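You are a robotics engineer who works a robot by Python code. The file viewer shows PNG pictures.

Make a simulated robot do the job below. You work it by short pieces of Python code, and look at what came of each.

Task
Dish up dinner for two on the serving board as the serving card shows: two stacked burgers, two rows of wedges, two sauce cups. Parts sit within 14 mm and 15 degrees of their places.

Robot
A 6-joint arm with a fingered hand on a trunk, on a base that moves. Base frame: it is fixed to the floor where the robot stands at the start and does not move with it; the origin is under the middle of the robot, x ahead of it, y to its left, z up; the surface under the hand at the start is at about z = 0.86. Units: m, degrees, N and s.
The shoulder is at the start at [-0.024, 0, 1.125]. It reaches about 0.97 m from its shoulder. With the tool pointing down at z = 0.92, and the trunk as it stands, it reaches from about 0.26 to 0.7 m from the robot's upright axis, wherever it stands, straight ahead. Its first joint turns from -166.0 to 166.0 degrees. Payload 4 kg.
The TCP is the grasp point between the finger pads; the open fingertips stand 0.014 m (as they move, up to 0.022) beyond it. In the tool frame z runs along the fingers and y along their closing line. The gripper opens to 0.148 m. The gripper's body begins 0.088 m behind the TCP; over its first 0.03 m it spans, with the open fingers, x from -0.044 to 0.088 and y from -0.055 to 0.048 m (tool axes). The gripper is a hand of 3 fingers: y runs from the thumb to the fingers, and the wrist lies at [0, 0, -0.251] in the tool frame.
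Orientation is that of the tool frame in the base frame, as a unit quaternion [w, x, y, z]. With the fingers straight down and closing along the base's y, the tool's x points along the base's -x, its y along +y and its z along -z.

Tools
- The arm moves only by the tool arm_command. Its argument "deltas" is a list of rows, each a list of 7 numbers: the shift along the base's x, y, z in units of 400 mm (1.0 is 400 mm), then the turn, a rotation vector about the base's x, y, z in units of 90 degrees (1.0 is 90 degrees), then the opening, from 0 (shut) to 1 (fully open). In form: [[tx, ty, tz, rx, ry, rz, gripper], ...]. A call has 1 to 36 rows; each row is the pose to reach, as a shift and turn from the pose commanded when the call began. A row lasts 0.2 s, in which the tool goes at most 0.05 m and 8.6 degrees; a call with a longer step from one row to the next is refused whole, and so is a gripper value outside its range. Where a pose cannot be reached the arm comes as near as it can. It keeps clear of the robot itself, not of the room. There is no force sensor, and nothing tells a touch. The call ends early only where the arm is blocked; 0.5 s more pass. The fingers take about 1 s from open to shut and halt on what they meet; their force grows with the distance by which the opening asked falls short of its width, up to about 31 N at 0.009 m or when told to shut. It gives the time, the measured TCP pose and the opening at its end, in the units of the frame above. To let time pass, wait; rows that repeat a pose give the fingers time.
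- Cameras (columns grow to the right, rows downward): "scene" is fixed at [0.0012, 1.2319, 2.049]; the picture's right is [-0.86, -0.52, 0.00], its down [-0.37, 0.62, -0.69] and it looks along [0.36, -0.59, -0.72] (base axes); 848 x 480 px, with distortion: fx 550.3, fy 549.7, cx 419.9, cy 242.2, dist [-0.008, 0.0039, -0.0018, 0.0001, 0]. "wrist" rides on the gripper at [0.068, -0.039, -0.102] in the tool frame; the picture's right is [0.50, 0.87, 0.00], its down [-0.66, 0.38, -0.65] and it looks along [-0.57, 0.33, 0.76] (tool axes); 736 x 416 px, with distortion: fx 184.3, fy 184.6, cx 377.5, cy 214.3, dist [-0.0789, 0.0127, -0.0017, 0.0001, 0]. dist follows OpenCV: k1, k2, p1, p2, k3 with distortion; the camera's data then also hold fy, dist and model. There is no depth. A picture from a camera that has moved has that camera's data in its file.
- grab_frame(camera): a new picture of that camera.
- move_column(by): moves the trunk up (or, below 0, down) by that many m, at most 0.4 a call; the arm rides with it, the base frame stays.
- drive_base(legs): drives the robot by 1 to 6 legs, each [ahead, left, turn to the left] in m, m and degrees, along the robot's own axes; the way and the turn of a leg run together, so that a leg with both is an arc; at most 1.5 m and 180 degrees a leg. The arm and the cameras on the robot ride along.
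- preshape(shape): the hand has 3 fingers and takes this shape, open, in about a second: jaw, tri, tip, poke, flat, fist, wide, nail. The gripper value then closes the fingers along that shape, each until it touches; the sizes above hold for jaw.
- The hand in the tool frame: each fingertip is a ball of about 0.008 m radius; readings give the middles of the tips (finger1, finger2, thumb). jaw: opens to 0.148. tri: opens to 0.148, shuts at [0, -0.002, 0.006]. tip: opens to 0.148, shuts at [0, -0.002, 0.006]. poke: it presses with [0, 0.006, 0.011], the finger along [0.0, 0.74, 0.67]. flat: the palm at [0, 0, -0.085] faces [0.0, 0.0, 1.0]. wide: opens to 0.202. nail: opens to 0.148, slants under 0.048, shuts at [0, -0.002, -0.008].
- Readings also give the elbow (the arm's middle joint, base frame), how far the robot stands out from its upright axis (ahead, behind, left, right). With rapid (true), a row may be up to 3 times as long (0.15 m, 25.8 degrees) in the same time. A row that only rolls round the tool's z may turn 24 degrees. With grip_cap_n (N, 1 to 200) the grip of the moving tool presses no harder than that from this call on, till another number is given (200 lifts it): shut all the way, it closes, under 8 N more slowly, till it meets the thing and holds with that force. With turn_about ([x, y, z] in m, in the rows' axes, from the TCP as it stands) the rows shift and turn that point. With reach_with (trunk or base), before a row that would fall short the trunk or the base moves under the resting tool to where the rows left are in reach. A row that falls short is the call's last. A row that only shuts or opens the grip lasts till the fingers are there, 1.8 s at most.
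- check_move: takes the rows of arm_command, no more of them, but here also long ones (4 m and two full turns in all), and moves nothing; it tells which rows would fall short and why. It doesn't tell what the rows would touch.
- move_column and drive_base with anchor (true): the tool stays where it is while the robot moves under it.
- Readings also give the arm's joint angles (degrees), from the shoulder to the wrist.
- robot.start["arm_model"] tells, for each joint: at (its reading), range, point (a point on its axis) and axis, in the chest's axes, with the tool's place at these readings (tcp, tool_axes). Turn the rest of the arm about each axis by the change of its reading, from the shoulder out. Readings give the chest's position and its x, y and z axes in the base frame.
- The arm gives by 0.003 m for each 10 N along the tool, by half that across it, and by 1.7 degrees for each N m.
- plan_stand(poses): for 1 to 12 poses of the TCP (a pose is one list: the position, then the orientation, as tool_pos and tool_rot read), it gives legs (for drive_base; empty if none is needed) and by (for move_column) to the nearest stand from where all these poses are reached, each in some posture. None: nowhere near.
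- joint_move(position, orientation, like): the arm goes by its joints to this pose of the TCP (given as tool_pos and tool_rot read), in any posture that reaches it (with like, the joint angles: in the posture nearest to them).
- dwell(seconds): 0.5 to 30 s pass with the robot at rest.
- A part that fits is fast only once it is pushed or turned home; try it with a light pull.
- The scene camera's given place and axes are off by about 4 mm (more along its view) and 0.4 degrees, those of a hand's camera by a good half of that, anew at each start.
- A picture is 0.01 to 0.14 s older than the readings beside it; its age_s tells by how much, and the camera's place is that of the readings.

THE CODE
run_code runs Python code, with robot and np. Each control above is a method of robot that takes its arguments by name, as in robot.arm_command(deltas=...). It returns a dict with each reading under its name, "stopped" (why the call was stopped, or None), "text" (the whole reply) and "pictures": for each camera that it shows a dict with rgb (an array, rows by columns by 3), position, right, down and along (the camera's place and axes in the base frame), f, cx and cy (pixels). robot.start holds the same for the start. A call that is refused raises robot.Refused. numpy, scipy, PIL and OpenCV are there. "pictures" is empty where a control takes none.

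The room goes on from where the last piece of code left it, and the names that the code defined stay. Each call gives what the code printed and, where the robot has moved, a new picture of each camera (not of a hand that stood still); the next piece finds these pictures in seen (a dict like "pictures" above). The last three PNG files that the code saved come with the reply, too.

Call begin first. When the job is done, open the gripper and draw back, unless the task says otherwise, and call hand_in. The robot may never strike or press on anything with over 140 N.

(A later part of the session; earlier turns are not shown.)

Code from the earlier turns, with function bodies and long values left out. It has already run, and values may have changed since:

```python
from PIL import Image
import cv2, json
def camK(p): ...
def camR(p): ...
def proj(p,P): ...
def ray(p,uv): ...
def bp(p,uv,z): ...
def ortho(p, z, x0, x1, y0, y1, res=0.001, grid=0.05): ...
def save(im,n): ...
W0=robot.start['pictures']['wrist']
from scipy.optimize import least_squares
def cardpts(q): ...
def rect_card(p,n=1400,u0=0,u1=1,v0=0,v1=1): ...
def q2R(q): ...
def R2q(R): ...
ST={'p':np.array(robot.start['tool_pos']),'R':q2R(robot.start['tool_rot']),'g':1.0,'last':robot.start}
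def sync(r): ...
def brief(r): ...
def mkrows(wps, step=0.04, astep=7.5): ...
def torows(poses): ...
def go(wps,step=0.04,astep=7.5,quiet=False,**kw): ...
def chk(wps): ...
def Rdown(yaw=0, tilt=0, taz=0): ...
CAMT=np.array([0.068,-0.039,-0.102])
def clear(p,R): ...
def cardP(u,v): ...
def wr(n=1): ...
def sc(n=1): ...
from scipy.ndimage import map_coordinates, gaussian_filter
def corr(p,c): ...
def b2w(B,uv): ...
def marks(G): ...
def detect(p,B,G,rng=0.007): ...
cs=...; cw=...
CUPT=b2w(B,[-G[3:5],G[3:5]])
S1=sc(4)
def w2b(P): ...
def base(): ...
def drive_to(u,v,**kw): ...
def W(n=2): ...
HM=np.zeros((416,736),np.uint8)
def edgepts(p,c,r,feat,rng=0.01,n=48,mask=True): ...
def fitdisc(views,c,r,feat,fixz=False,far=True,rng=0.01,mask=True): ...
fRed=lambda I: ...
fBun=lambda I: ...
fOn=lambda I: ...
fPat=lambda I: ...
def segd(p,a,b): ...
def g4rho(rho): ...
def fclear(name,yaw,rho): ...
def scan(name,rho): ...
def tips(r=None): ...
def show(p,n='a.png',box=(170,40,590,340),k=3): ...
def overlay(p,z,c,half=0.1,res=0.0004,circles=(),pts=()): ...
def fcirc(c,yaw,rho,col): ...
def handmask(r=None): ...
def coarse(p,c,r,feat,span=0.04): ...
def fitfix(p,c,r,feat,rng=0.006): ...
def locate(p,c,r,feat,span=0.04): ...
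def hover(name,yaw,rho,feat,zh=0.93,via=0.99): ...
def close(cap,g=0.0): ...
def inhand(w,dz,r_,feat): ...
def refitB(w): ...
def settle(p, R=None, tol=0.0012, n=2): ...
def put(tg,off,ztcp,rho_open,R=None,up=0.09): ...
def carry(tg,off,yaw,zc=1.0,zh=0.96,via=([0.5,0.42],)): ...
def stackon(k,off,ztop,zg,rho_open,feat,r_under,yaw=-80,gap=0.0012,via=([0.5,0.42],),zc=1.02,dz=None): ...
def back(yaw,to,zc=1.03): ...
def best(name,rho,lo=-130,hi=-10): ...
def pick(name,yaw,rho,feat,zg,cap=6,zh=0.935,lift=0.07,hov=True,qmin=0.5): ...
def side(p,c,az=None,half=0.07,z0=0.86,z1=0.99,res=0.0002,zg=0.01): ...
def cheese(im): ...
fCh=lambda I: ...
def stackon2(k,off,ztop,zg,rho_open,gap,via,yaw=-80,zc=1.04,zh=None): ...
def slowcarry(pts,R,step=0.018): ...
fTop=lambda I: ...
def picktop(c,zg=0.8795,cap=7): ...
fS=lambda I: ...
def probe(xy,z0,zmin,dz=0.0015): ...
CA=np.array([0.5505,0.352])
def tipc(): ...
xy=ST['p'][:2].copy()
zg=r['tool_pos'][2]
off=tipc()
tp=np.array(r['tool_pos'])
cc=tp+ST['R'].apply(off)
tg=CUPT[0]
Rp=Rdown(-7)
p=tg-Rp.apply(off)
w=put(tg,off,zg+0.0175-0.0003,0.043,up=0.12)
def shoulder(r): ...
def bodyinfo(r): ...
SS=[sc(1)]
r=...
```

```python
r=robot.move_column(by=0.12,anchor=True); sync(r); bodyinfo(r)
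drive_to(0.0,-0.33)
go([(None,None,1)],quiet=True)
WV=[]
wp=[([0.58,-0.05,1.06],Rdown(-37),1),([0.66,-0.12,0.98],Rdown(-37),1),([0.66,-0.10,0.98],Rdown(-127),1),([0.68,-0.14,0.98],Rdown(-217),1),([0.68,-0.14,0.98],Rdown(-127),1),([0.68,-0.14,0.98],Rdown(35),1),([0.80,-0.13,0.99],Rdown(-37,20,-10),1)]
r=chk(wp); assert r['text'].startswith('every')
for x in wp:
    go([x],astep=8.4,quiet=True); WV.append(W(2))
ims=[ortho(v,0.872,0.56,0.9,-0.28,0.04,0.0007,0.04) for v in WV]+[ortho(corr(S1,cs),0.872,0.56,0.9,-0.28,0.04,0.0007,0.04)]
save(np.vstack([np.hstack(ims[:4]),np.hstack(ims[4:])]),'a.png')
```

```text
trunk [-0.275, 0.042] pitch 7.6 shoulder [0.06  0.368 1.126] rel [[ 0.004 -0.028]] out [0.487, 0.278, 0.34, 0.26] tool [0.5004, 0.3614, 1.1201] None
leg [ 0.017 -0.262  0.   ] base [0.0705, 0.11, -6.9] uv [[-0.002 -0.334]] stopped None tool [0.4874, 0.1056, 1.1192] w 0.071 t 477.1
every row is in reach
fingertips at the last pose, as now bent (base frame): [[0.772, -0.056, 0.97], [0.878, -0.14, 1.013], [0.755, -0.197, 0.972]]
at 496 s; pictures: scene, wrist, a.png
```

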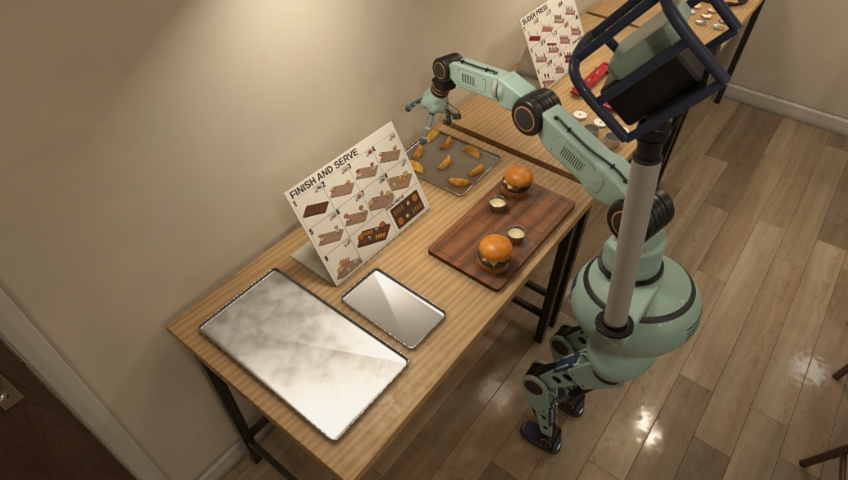

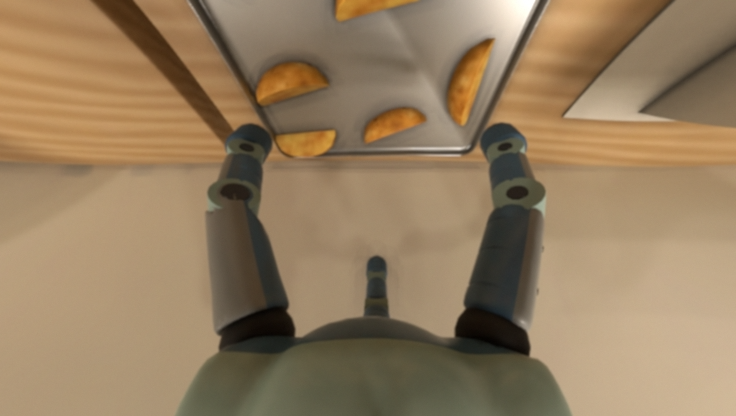

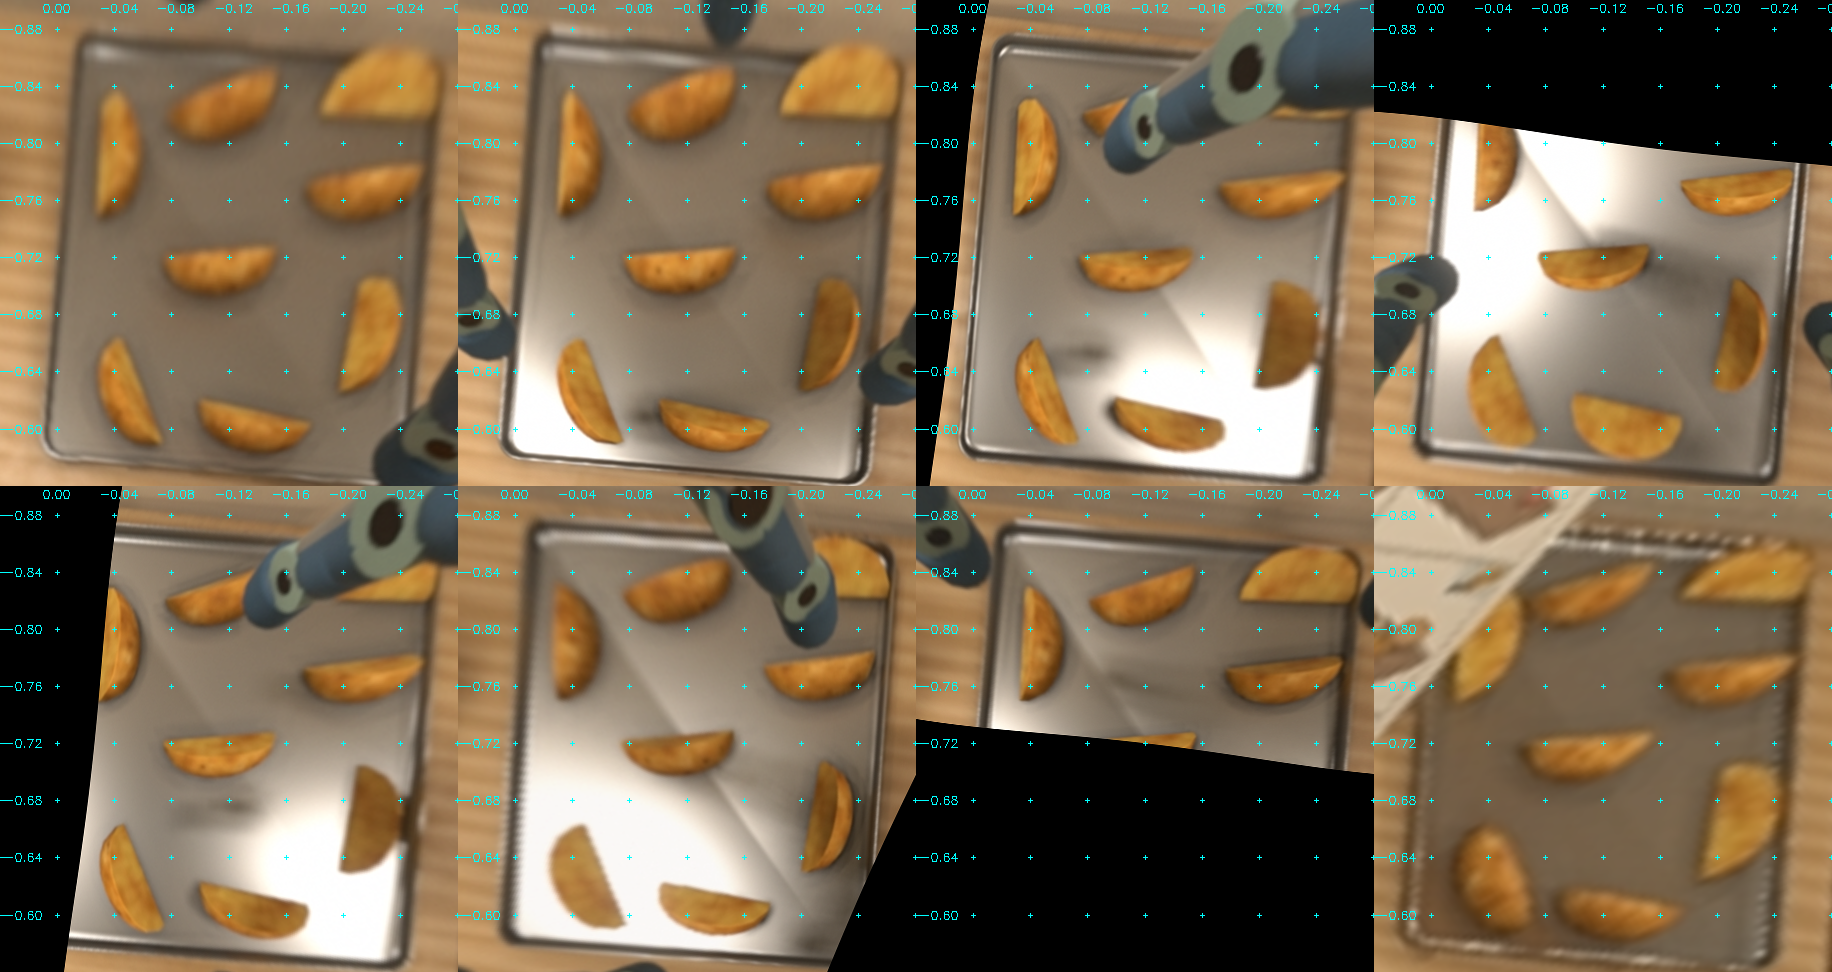

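```python
go([([0.68,-0.1,1.03],Rdown(-37),1)],quiet=True)
from scipy.spatial import ConvexHull
from skimage import measure
```

```text
Traceback (most recent call last):
  File "code62", line 4, in <module>
    from skimage import measure
ModuleNotFoundError: No module named 'skimage'
at 497 s; pictures: scene, wrist
```

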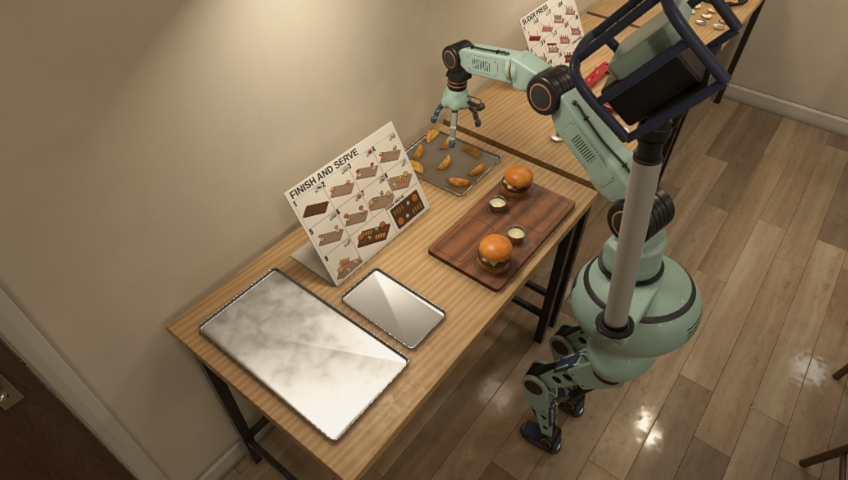

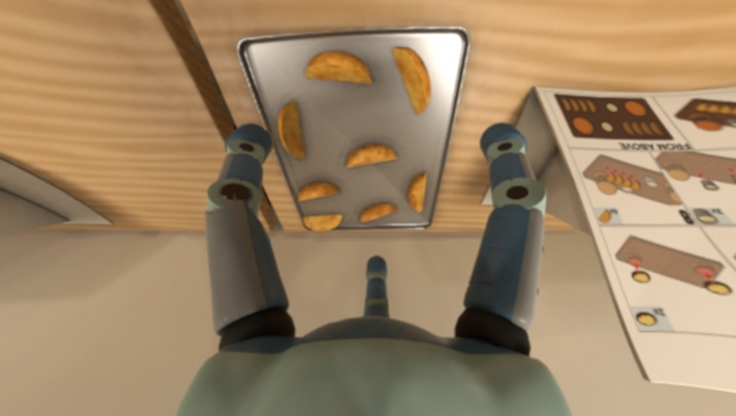

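```python
from scipy.spatial import ConvexHull
def wmodel(sh):
    a,r,al,e,pw=sh   # half length, radius, angle, end cut, exponent
    s=np.sin(np.linspace(-np.pi/2,np.pi/2,21)); rr=r*np.maximum(1e-4,1-np.abs(s*e)**pw)**(1/pw)
    P=[[a*si,0,0] for si in (-1,1)]
    for th in np.linspace(0,al,6):
        P+= [[a*si,ri*np.cos(th),ri*np.sin(th)] for si,ri in zip(s,rr)]
    return np.array(P)
def wpts(pose,sh,z):
    # pose: apex middle x,y, azimuth (deg) from apex to skin
    M=wmodel(sh); a=np.radians(pose[2]); n=np.array([np.cos(a),np.sin(a),0]); t=np.array([np.sin(a),-np.cos(a),0])
    return np.array([pose[0],pose[1],z])+M[:,:1]*t+M[:,1:2]*n+M[:,2:]*np.array([0,0,1.])
def sdist(uv,pts):
    h=ConvexHull(uv); return (pts@h.equations[:,:2].T+h.equations[:,2]).max(1)
def wfeat(I):
    I=I.astype(float); return (I[...,0]-I[...,2])/(I[...,0]+I[...,2]+10)
def wedges_edges(p,uv,feat=wfeat,rng=6,hm=True):
    F=gaussian_filter(feat(p['rgb']),0.5); h=ConvexHull(uv); V_=uv[h.vertices]; V_=np.vstack([V_,V_[:1]])
    L=np.r_[0,np.cumsum(np.linalg.norm(np.diff(V_,axis=0),axis=1))]; s=np.linspace(0,L[-1],50,endpoint=False)
    f=lambda s:np.stack([np.interp(s%L[-1],L,V_[:,0]),np.interp(s%L[-1],L,V_[:,1])],1)
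    Q=f(s); Tn=f(s+2)-f(s-2); N=np.stack([Tn[:,1],-Tn[:,0]],1); N/=np.linalg.norm(N,axis=1,keepdims=True)
    ts=np.linspace(-rng,rng,int(rng*8)+1); out=[]
    for q,n in zip(Q,N):
        U=q+ts[:,None]*n
        if U.min()<1 or U[:,0].max()>F.shape[1]-2 or U[:,1].max()>F.shape[0]-2: continue
        if hm is not None and F.shape==HM.shape and (HM if hm is True else hm)[U[:,1].astype(int),U[:,0].astype(int)].any(): continue
        pr=map_coordinates(F,U[:,::-1].T,order=1); g=gaussian_filter(-np.gradient(pr),2); j=g.argmax()
        if j in (0,len(ts)-1) or g[j]<0.004: continue
        out.append(U[j])
    return np.array(out).reshape(-1,2)
WD={1:[0.625,-0.058,114],2:[0.611,-0.138,168],3:[0.666,-0.207,-101],4:[0.723,-0.113,-176],5:[0.776,-0.213,-174],6:[0.789,-0.031,-94],7:[0.831,-0.114,-160],8:[0.821,-0.222,0]}
SH=np.array([0.038,0.029,np.radians(57),0.97,2.0]); ZW=0.865
keys=list(WD)
for it,rng in enumerate((6,4,3)):
    E={(k,i):wedges_edges(v,proj(v,wpts(WD[k],SH,ZW)),rng=rng) for k in keys for i,v in enumerate(WV) if proj(v,wpts(WD[k],SH,ZW))[:,1].min()>2}
    E={k:e for k,e in E.items() if len(e)>25}
    def f(x):
        sh=x[:5]; z=x[5]; o=[]
        for (k,i),e in E.items():
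            j=keys.index(k); o.append(sdist(proj(WV[i],wpts(x[6+3*j:9+3*j],sh,z)),e))
        return np.concatenate(o+[[(z-0.865)*3000]])
    x0=np.r_[SH,ZW,np.concatenate([WD[k] for k in keys])]
    s=least_squares(f,x0,loss='cauchy',f_scale=0.8,x_scale=np.r_[0.001,0.001,0.03,0.01,0.1,0.001,[0.001,0.001,1]*8],max_nfev=15)
    SH=s.x[:5]; ZW=s.x[5]
    for j,k in enumerate(keys): WD[k]=s.x[6+3*j:9+3*j]
    print(SH.round(4),np.degrees(SH[2]),ZW,np.median(abs(s.fun)))
for k in keys: print(k,WD[k].round(4))
def drawW(p,poses,z,box=None,k=3):
    im=cv2.resize(p['rgb'],None,fx=k,fy=k,interpolation=cv2.INTER_CUBIC)
    for ps in poses:
        uv=proj(p,wpts(ps,SH,z))
        if uv.min()<-500: continue
        h=ConvexHull(uv); cv2.polylines(im,[((uv[h.vertices]+0.5)*k).astype(np.int32)],True,(0,255,0),1,cv2.LINE_AA)
    if box: im=im[box[1]*k:box[3]*k,box[0]*k:box[2]*k]
    return im
save(np.vstack([drawW(WV[i],WD.values(),ZW,(180,0,580,260)) for i in (1,4)]),'a.png')
```

```text
[0.0385 0.0288 1.0288 0.995  2.1743] 58.94325231550939 0.8683579061865503 0.5024856027629818
[0.0379 0.0288 1.0274 0.9834 2.1948] 58.864145692616184 0.868426063971351 0.5088126186622617
[0.0382 0.0288 1.035  0.9876 2.1805] 59.30290182016607 0.868272867281199 0.5091480030231423
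1 [ 6.277000e-01 -6.010000e-02  1.115106e+02]
2 [ 6.142000e-01 -1.387000e-01  1.682299e+02]
3 [   0.6665   -0.2065 -100.064 ]
4 [ 7.258000e-01 -1.134000e-01 -1.757187e+02]
5 [   0.7784   -0.2139 -173.3337]
6 [ 7.90800e-01 -3.02000e-02 -9.08255e+01]
7 [ 8.360000e-01 -1.149000e-01 -1.605968e+02]
8 [ 0.8209 -0.2243 -2.911 ]
at 497 s; pictures: a.png
```

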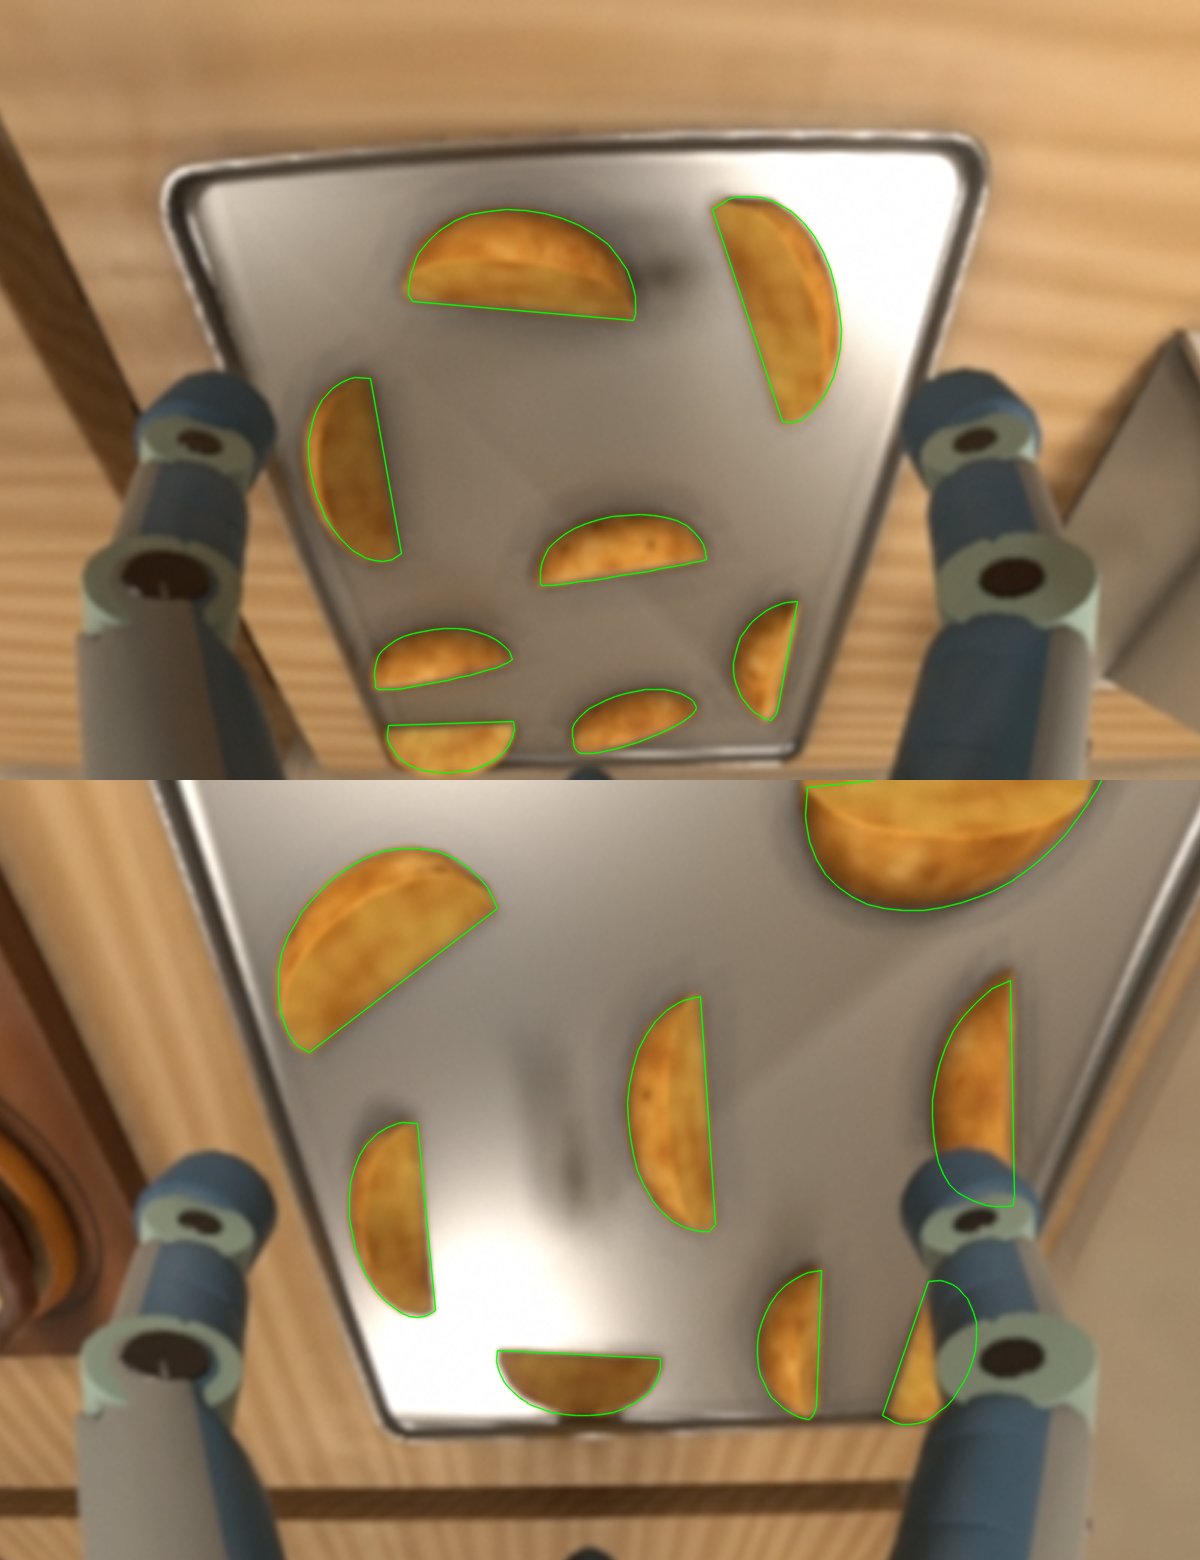

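```python
np.set_printoptions(suppress=True,precision=4)
CT={'position':CAMT.copy(),'right':np.array([0.5,0.866,0]),'down':np.array([-0.6555,0.3785,-0.6535]),'along':np.array([-0.566,0.3268,0.757]),'f':184.3,'fy':184.6,'cx':377.5,'cy':214.3,'dist':W0['dist']}
CTc=corr(CT,cw)
def onx(uv,x):
    d=ray(CTc,uv)[0]; o=CTc['position']; return o+d*(x-o[0])/d[0]
print('thumb tip proj',proj(CTc,[0,-0.028,0.006]))
for nm,uv in (('mid joint rho.028',[267,194]),('distal joint',[324,181]),('mid open',[235,192]),('distal open',[245,147]),('mid rho .043',[241,192]),('dist',[303,172])):
    print(nm,onx(uv,0.008),onx(uv,0.011))
print('knuckle outer',onx([243,194],0.010),onx([240,196],0.0), 'base outer',onx([222,318],0.01))
# table back edge / wall
save(np.hstack([ortho(WV[i],0.861,0.8,1.0,-0.35,0.05,0.0007,0.02) for i in (0,6)]),'a.png')
```

```text
thumb tip proj [[340.7474 177.8961]]
mid joint rho.028 [ 0.008  -0.0563 -0.0434] [ 0.011  -0.0554 -0.0464]
distal joint [ 0.008  -0.0374 -0.0176] [ 0.011  -0.0375 -0.022 ]
mid open [ 0.008  -0.0658 -0.0489] [ 0.011  -0.0644 -0.0517]
distal open [ 0.008  -0.0776 -0.0193] [ 0.011  -0.0756 -0.0236]
mid rho .043 [ 0.008  -0.0642 -0.0477] [ 0.011  -0.0629 -0.0506]
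dist [ 0.008  -0.0489 -0.0181] [ 0.011  -0.0484 -0.0225]
knuckle outer [ 0.01   -0.0623 -0.0502] [ 0.     -0.0669 -0.0424] base outer [ 0.01   -0.0475 -0.0899]
at 497 s; pictures: a.png
```

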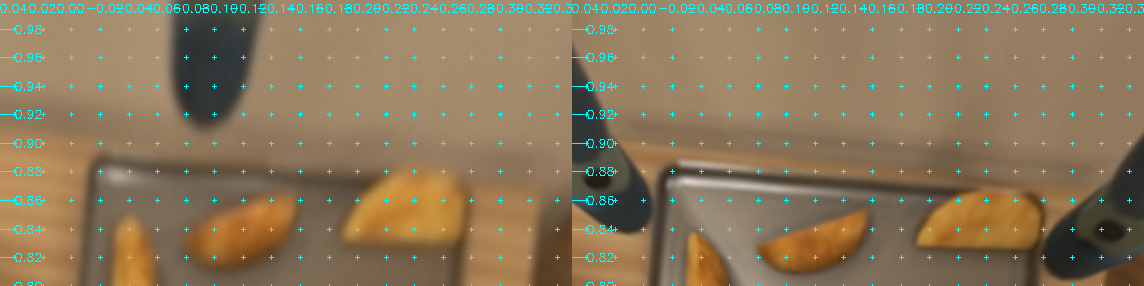

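```python
save(np.array(Image.fromarray(S1['rgb']).crop((150,380,330,480)).resize((1440,800),Image.LANCZOS)),'a.png')
save(np.hstack([ortho(WV[i],0.868,0.55,0.9,-0.28,0.03,0.0004,0.02) for i in (2,5)]),'b.png')
save(ortho(WV[6],0.868,0.72,0.92,-0.3,0.03,0.0003,0.02),'c.png')
```

```text
at 497 s; pictures: a.png, b.png, c.png
```

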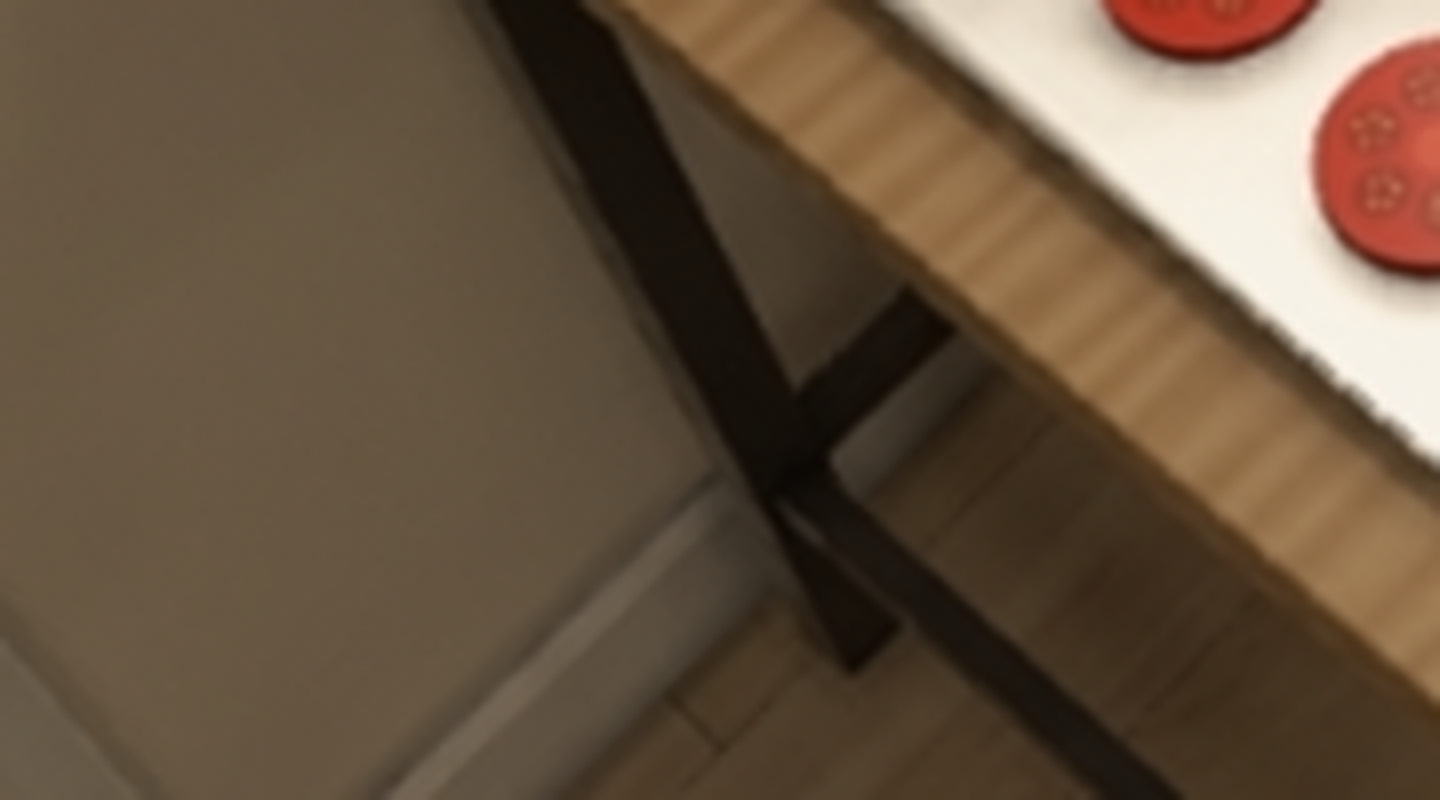

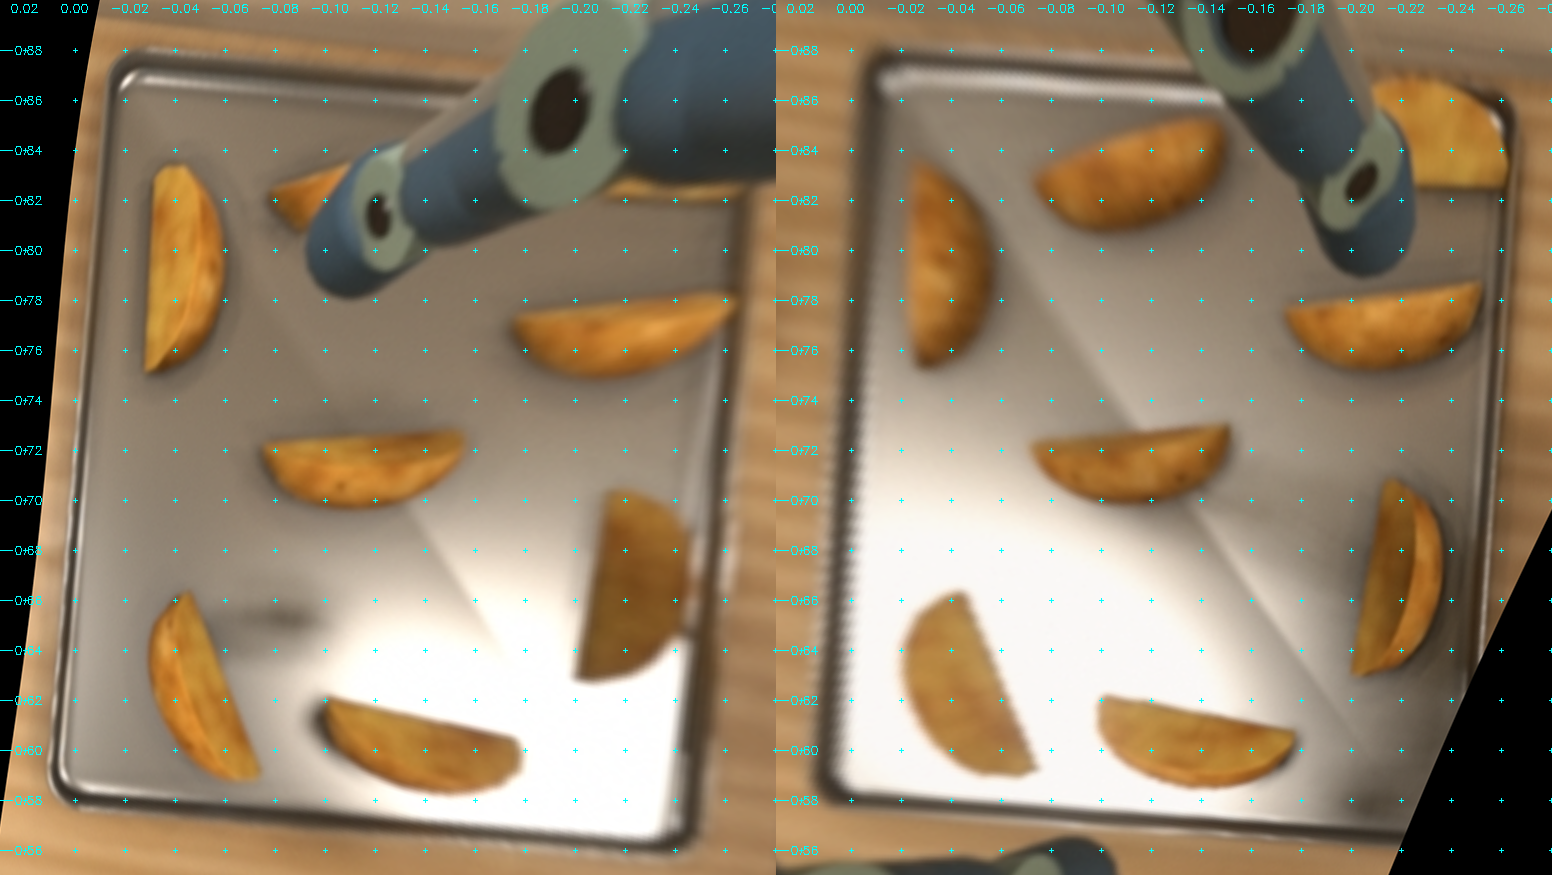

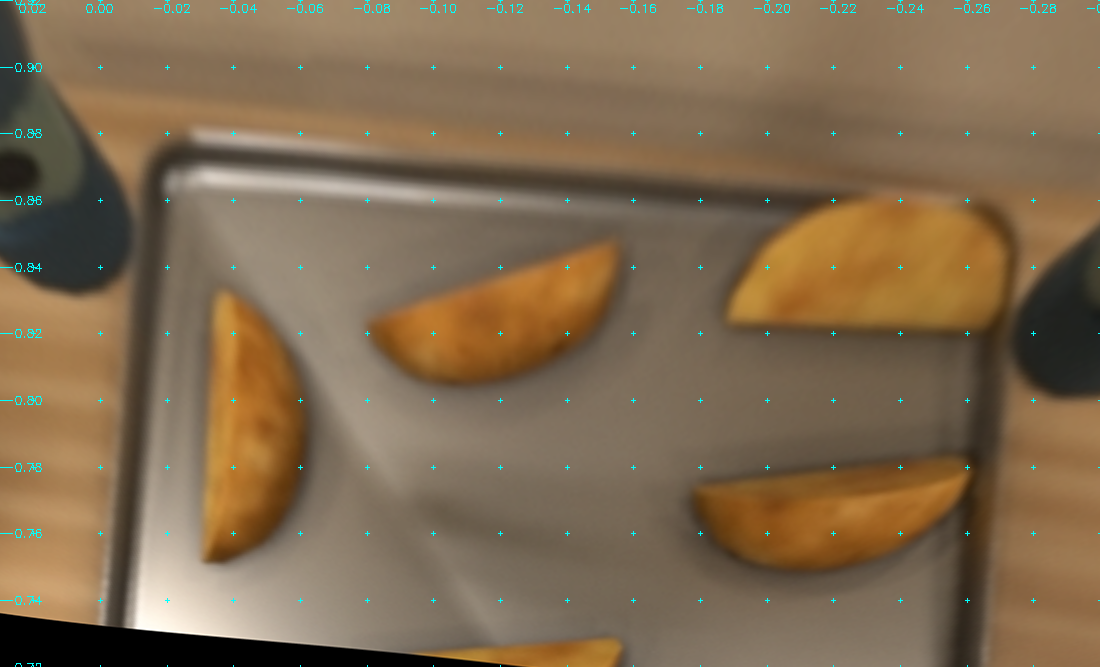

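```python
S1c=corr(S1,cs)
print('skirting uv',w2b(bp(S1c,np.array([[570,795],[760,600],[990,380],[853,675]])/8+[150,380],0)))
TRAY3=np.array([[0.584,0.003],[0.567,-0.236],[0.850,-0.262],[0.870,-0.019]])
def fitw(views,pose,z,rngs=(7,4,3),hm=None,feat=wfeat):
    pose=np.array(pose,float)
    for rng in rngs:
        E=[wedges_edges(v,proj(v,wpts(pose,SH,z)),feat,rng=rng,hm=hm) for v in views]
        f=lambda x:np.concatenate([sdist(proj(v,wpts(x,SH,z)),e) for v,e in zip(views,E)])
        s=least_squares(f,pose,loss='cauchy',f_scale=0.7,x_scale=[0.001,0.001,1],max_nfev=20); pose=s.x
    return pose,float((abs(s.fun)<1.2).sum()/(50*len(views)))
def dirv(az): return np.array([np.cos(np.radians(az)),np.sin(np.radians(az)),0])
SING={'thumb':-90,'f2':30,'f1':150}
def wrapy(y,ref=-100): return (y-ref+180)%360-180+ref
def wgrasp(pose,fing,n0=0.008,flip=False):
    return np.r_[pose[:2],0]+dirv(pose[2])*n0, wrapy(pose[2]+(180 if flip else 0)-SING[fing])
def curyaw():
    y=ST['R'].apply([0,1,0]); return wrapy(np.degrees(np.arctan2(y[1],y[0]))-90)
def turnto(p,yaw,g=None,step=0.045):
    y0=curyaw(); n=int(abs(yaw-y0)//120)+1; p0=ST['p'].copy(); p=np.array(p,float)
    return go([(p0+(p-p0)*(i+1)/n,Rdown(y0+(yaw-y0)*(i+1)/n),g) for i in range(n)],step=step,astep=8.4,quiet=True)
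def whover(k,fing,rho=0.035,n0=0.008,flip=False,zh=0.935,zv=1.0):
    p,yaw=wgrasp(WD[k],fing,n0,flip); print('yaw',round(yaw,1))
    turnto([p[0],p[1],zv],yaw,g4rho(rho)); go([([p[0],p[1],zh],None,None,0.02)],quiet=True)
    w=W(2); ps,q=fitw([w],WD[k],ZW); print('wedge',k,ps,'change',ps-WD[k],'q',q)
    a=drawW(w,[ps],ZW,(270,90,490,270),3); p,yaw=wgrasp(ps,fing,n0,flip)
    b=overlay(w,0.869,p,0.081,0.0003,circles=fcirc(p,yaw,rho,(0,255,0)))
    save(np.hstack([a,b[:540]]),'a.png'); return ps
ps=whover(4,'f1')
```

```text
skirting uv [[-0.957   0.4952]
 [-0.844   0.4995]
 [-0.7031  0.4986]
 [-0.8398  0.4374]]
yaw 34.3
wedge 4 [   0.7276   -0.1155 -176.6747] change [ 0.0018 -0.0021 -0.9559] q 0.9
at 500 s; pictures: scene, wrist, a.png
```

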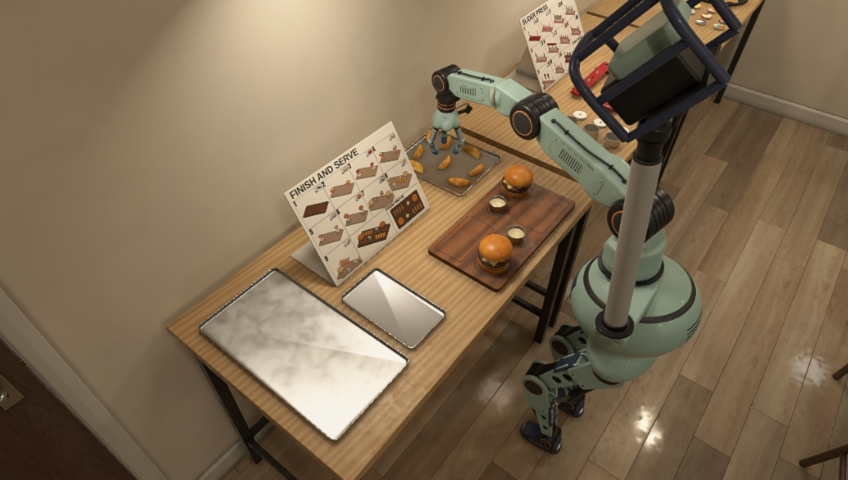

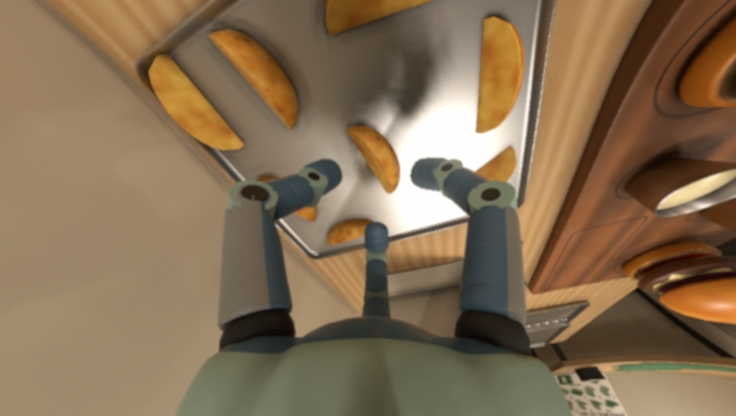

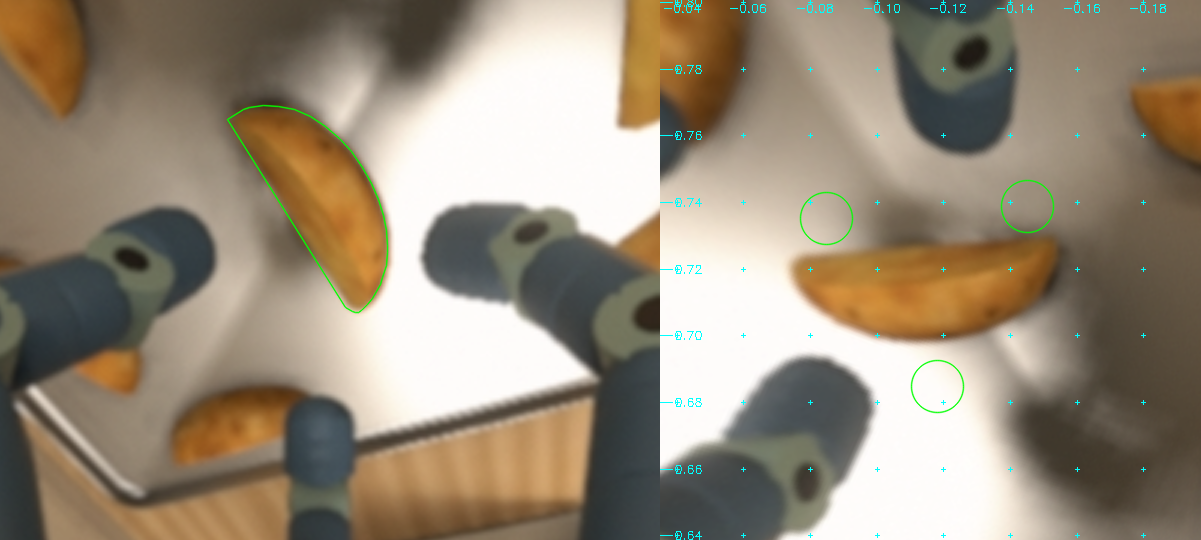

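```python
WD[4]=(WD[4]+ps)/2
p,yaw=wgrasp(WD[4],'f1')
go([([p[0],p[1],0.912],Rdown(yaw),None,0.012)],quiet=True); settle([p[0],p[1],0.91],n=1); xy=ST['p'][:2].copy()
go([([xy[0],xy[1],0.886],None,None,0.007)],quiet=True)
out=[]
for z in np.arange(0.884,0.874,-0.0015):
    r=go([([xy[0],xy[1],z],None,None)],quiet=True); out.append((round(float(z),4),r['tool_pos'][2]))
    if r['tool_pos'][2]-z>0.003: break
print(out); zf=r['tool_pos'][2]
go([([xy[0],xy[1],zf+0.0003],None,None)]); w=W(2); show(w,'a.png',(290,120,470,260),5)
r=close(5); zg=r['tool_pos'][2]; print(r['fingertips']); w=W(2); show(w,'b.png',(290,120,470,260),5)
p=ST['p'].copy(); r=go([(p+[0,0,0.02],None,None,0.005)]); print(r['fingertips']); w=W(2); show(w,'c.png',(290,120,470,260),5)
```

```text
[(0.884, 0.8849), (0.8825, 0.8841), (0.881, 0.8819), (0.8795, 0.8796), (0.878, 0.8792), (0.8765, 0.8789), (0.875, 0.8788)]
t 506.6 pos [0.7175, -0.1169, 0.8793] rot [-0.002, -0.29, 0.957, -0.001] w 0.0541 j [11.8, 65.1, 0.0, 35.4, 1.4, 72.1, -142.6] stopped None
   err mm [-1.2 -1.9  0.2] deg 0.27
closed t 510.1 w 0.0085 rho [0.0287 0.0085 0.0073] tipz [0.0065 0.0064 0.0061] pos [0.7193, -0.1172, 0.8817]
[[0.025, 0.0141, 0.0065], [-0.0078, 0.0033, 0.0064], [-0.0006, -0.0073, 0.0061]]
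t 511.4 pos [0.7187, -0.1162, 0.899] rot [-0.002, -0.29, 0.957, -0.002] w 0.0 j [11.8, 63.7, 0.0, 35.0, 1.3, 73.8, -142.6] stopped None
   err mm [-0.  -1.2 -0.1] deg 0.34
[[0.0171, 0.0105, 0.0052], [-0.0065, 0.0052, 0.0089], [0.0003, -0.0056, 0.007]]
at 511 s; pictures: scene, wrist, a.png, b.png, c.png
```

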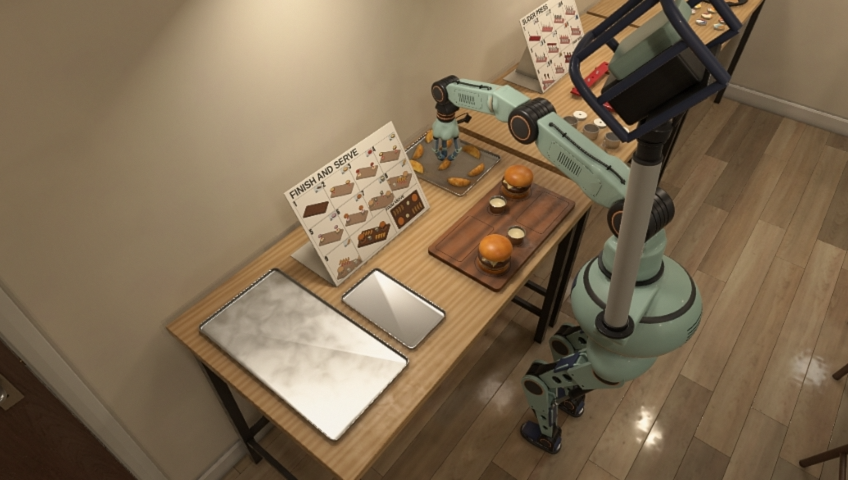

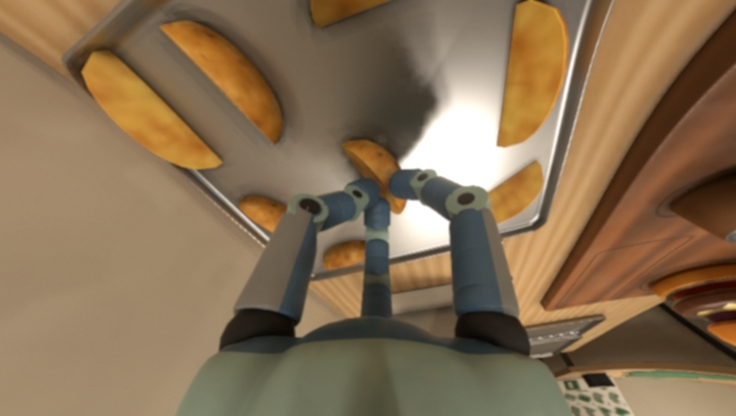

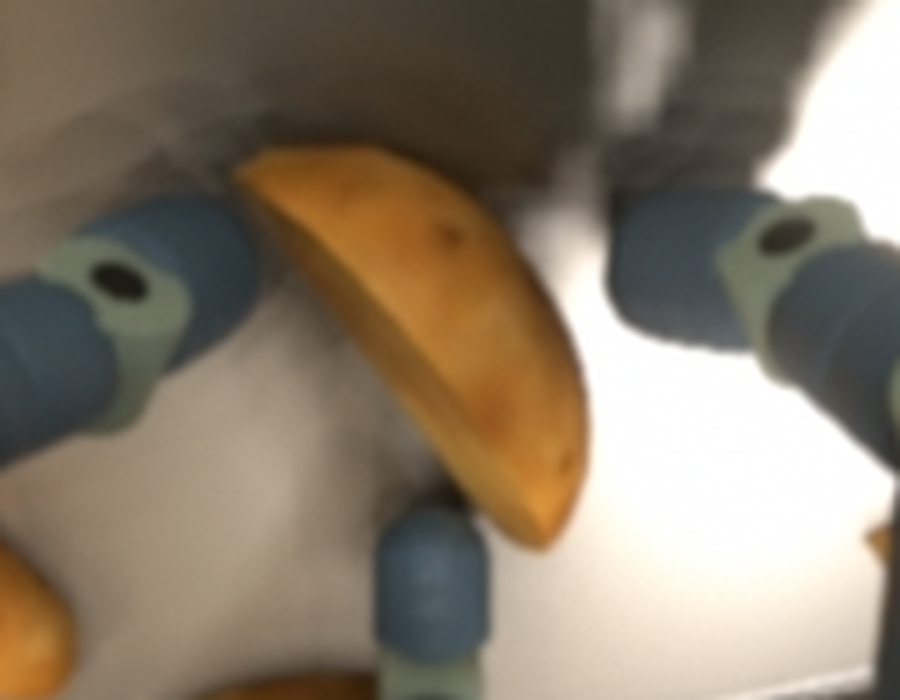

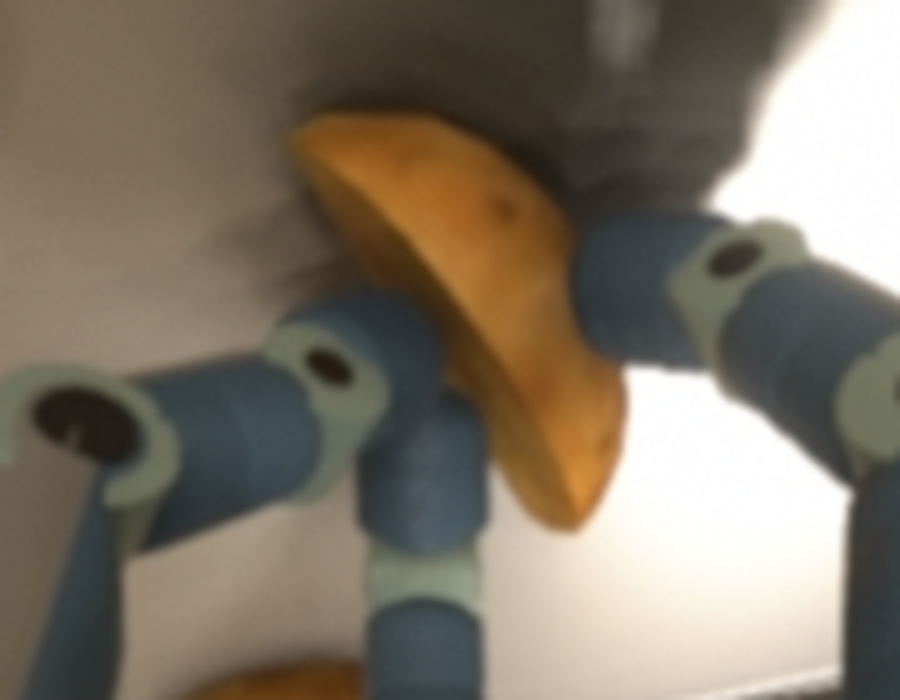

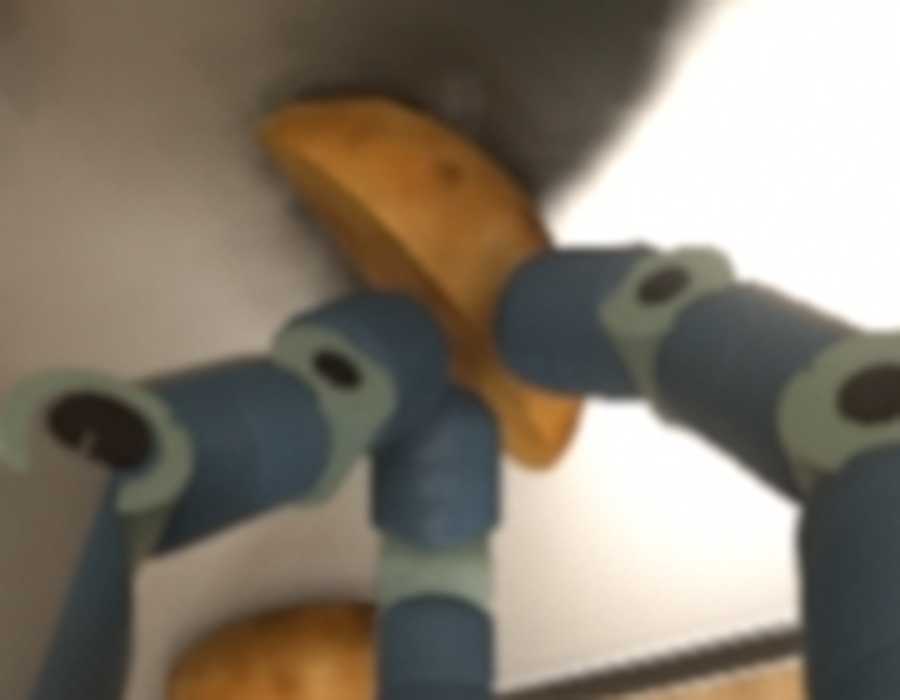

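```python
p=ST['p'].copy(); go([(p+[0,0,0.035],None,None,0.012)],quiet=True); go([(None,None,g4rho(0.035))],quiet=True)
w=W(2); ps,q=fitw([w],WD[4]+[-0.007,0,0],ZW,rngs=(10,5,3)); print(ps,q); WD[4]=ps
def wpose(pose,fing,zfloor,tilt=8.4,n0=0.0112,h=0.0188):
    yaw=wrapy(pose[2]-SING[fing]); R=Rdown(yaw,tilt,pose[2]+180)
    return np.r_[pose[:2],zfloor+h]+dirv(pose[2])*n0, R
ZF3=0.865
p,R=wpose(WD[4],'f1',ZF3)
go([(p+[0,0,0.035],R,None,0.01)],quiet=True); settle(p+[0,0,0.03],n=1); p=ST['p']-[0,0,0.03]
r=go([(p+[0,0,0.005],None,None,0.007),(p,None,None,0.003)]); print(tips())
w=W(2); show(w,'a.png',(290,120,470,260),5)
for rho in (0.028,0.025,0.0225):
    r=go([(None,None,g4rho(rho))],quiet=True,grip_cap_n=6); r=go([(None,None,None)],quiet=True); ft=np.array(r['fingertips'])
    print(rho,r['grip_width'],np.hypot(ft[:,0],ft[:,1]),ft[:,2],r['tool_pos'])
w=W(2); show(w,'b.png',(290,120,470,260),5)
r=go([(p+[0,0,0.015],None,None,0.004)]); ft=np.array(r['fingertips']); print(np.hypot(ft[:,0],ft[:,1])); w=W(2); show(w,'c.png',(290,120,470,260),5)
```

```text
[   0.7259   -0.1152 -173.413 ] 0.86
t 516.3 pos [0.7155, -0.1183, 0.8838] rot [0.071, -0.313, 0.947, -0.015] w 0.0543 j [13.5, 55.5, 0.0, 55.4, 6.7, 54.5, -150.3] stopped None
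   err mm [ 0.7 -1.8  0. ] deg 0.08
[[ 0.6826 -0.1222  0.8732]
 [ 0.7312 -0.0871  0.8799]
 [ 0.7373 -0.1457  0.8804]]
0.028 0.0391 [0.0277 0.028  0.0283] [0.0054 0.0058 0.006 ] [0.7155, -0.1183, 0.8837]
0.025 0.0345 [0.0257 0.0252 0.025 ] [0.0063 0.0059 0.0057] [0.7155, -0.1183, 0.8837]
0.0225 0.0281 [0.0205 0.0195 0.0191] [0.0052 0.0056 0.0049] [0.7149, -0.1178, 0.8846]
t 522.5 pos [0.7143, -0.1186, 0.8992] rot [0.07, -0.314, 0.947, -0.015] w 0.0285 j [13.5, 54.1, 0.0, 55.6, 6.6, 55.7, -150.1] stopped None
   err mm [-0.5 -2.1  0.4] deg 0.22
[0.0219 0.0218 0.0223]
at 523 s; pictures: scene, wrist, a.png, b.png, c.png
```

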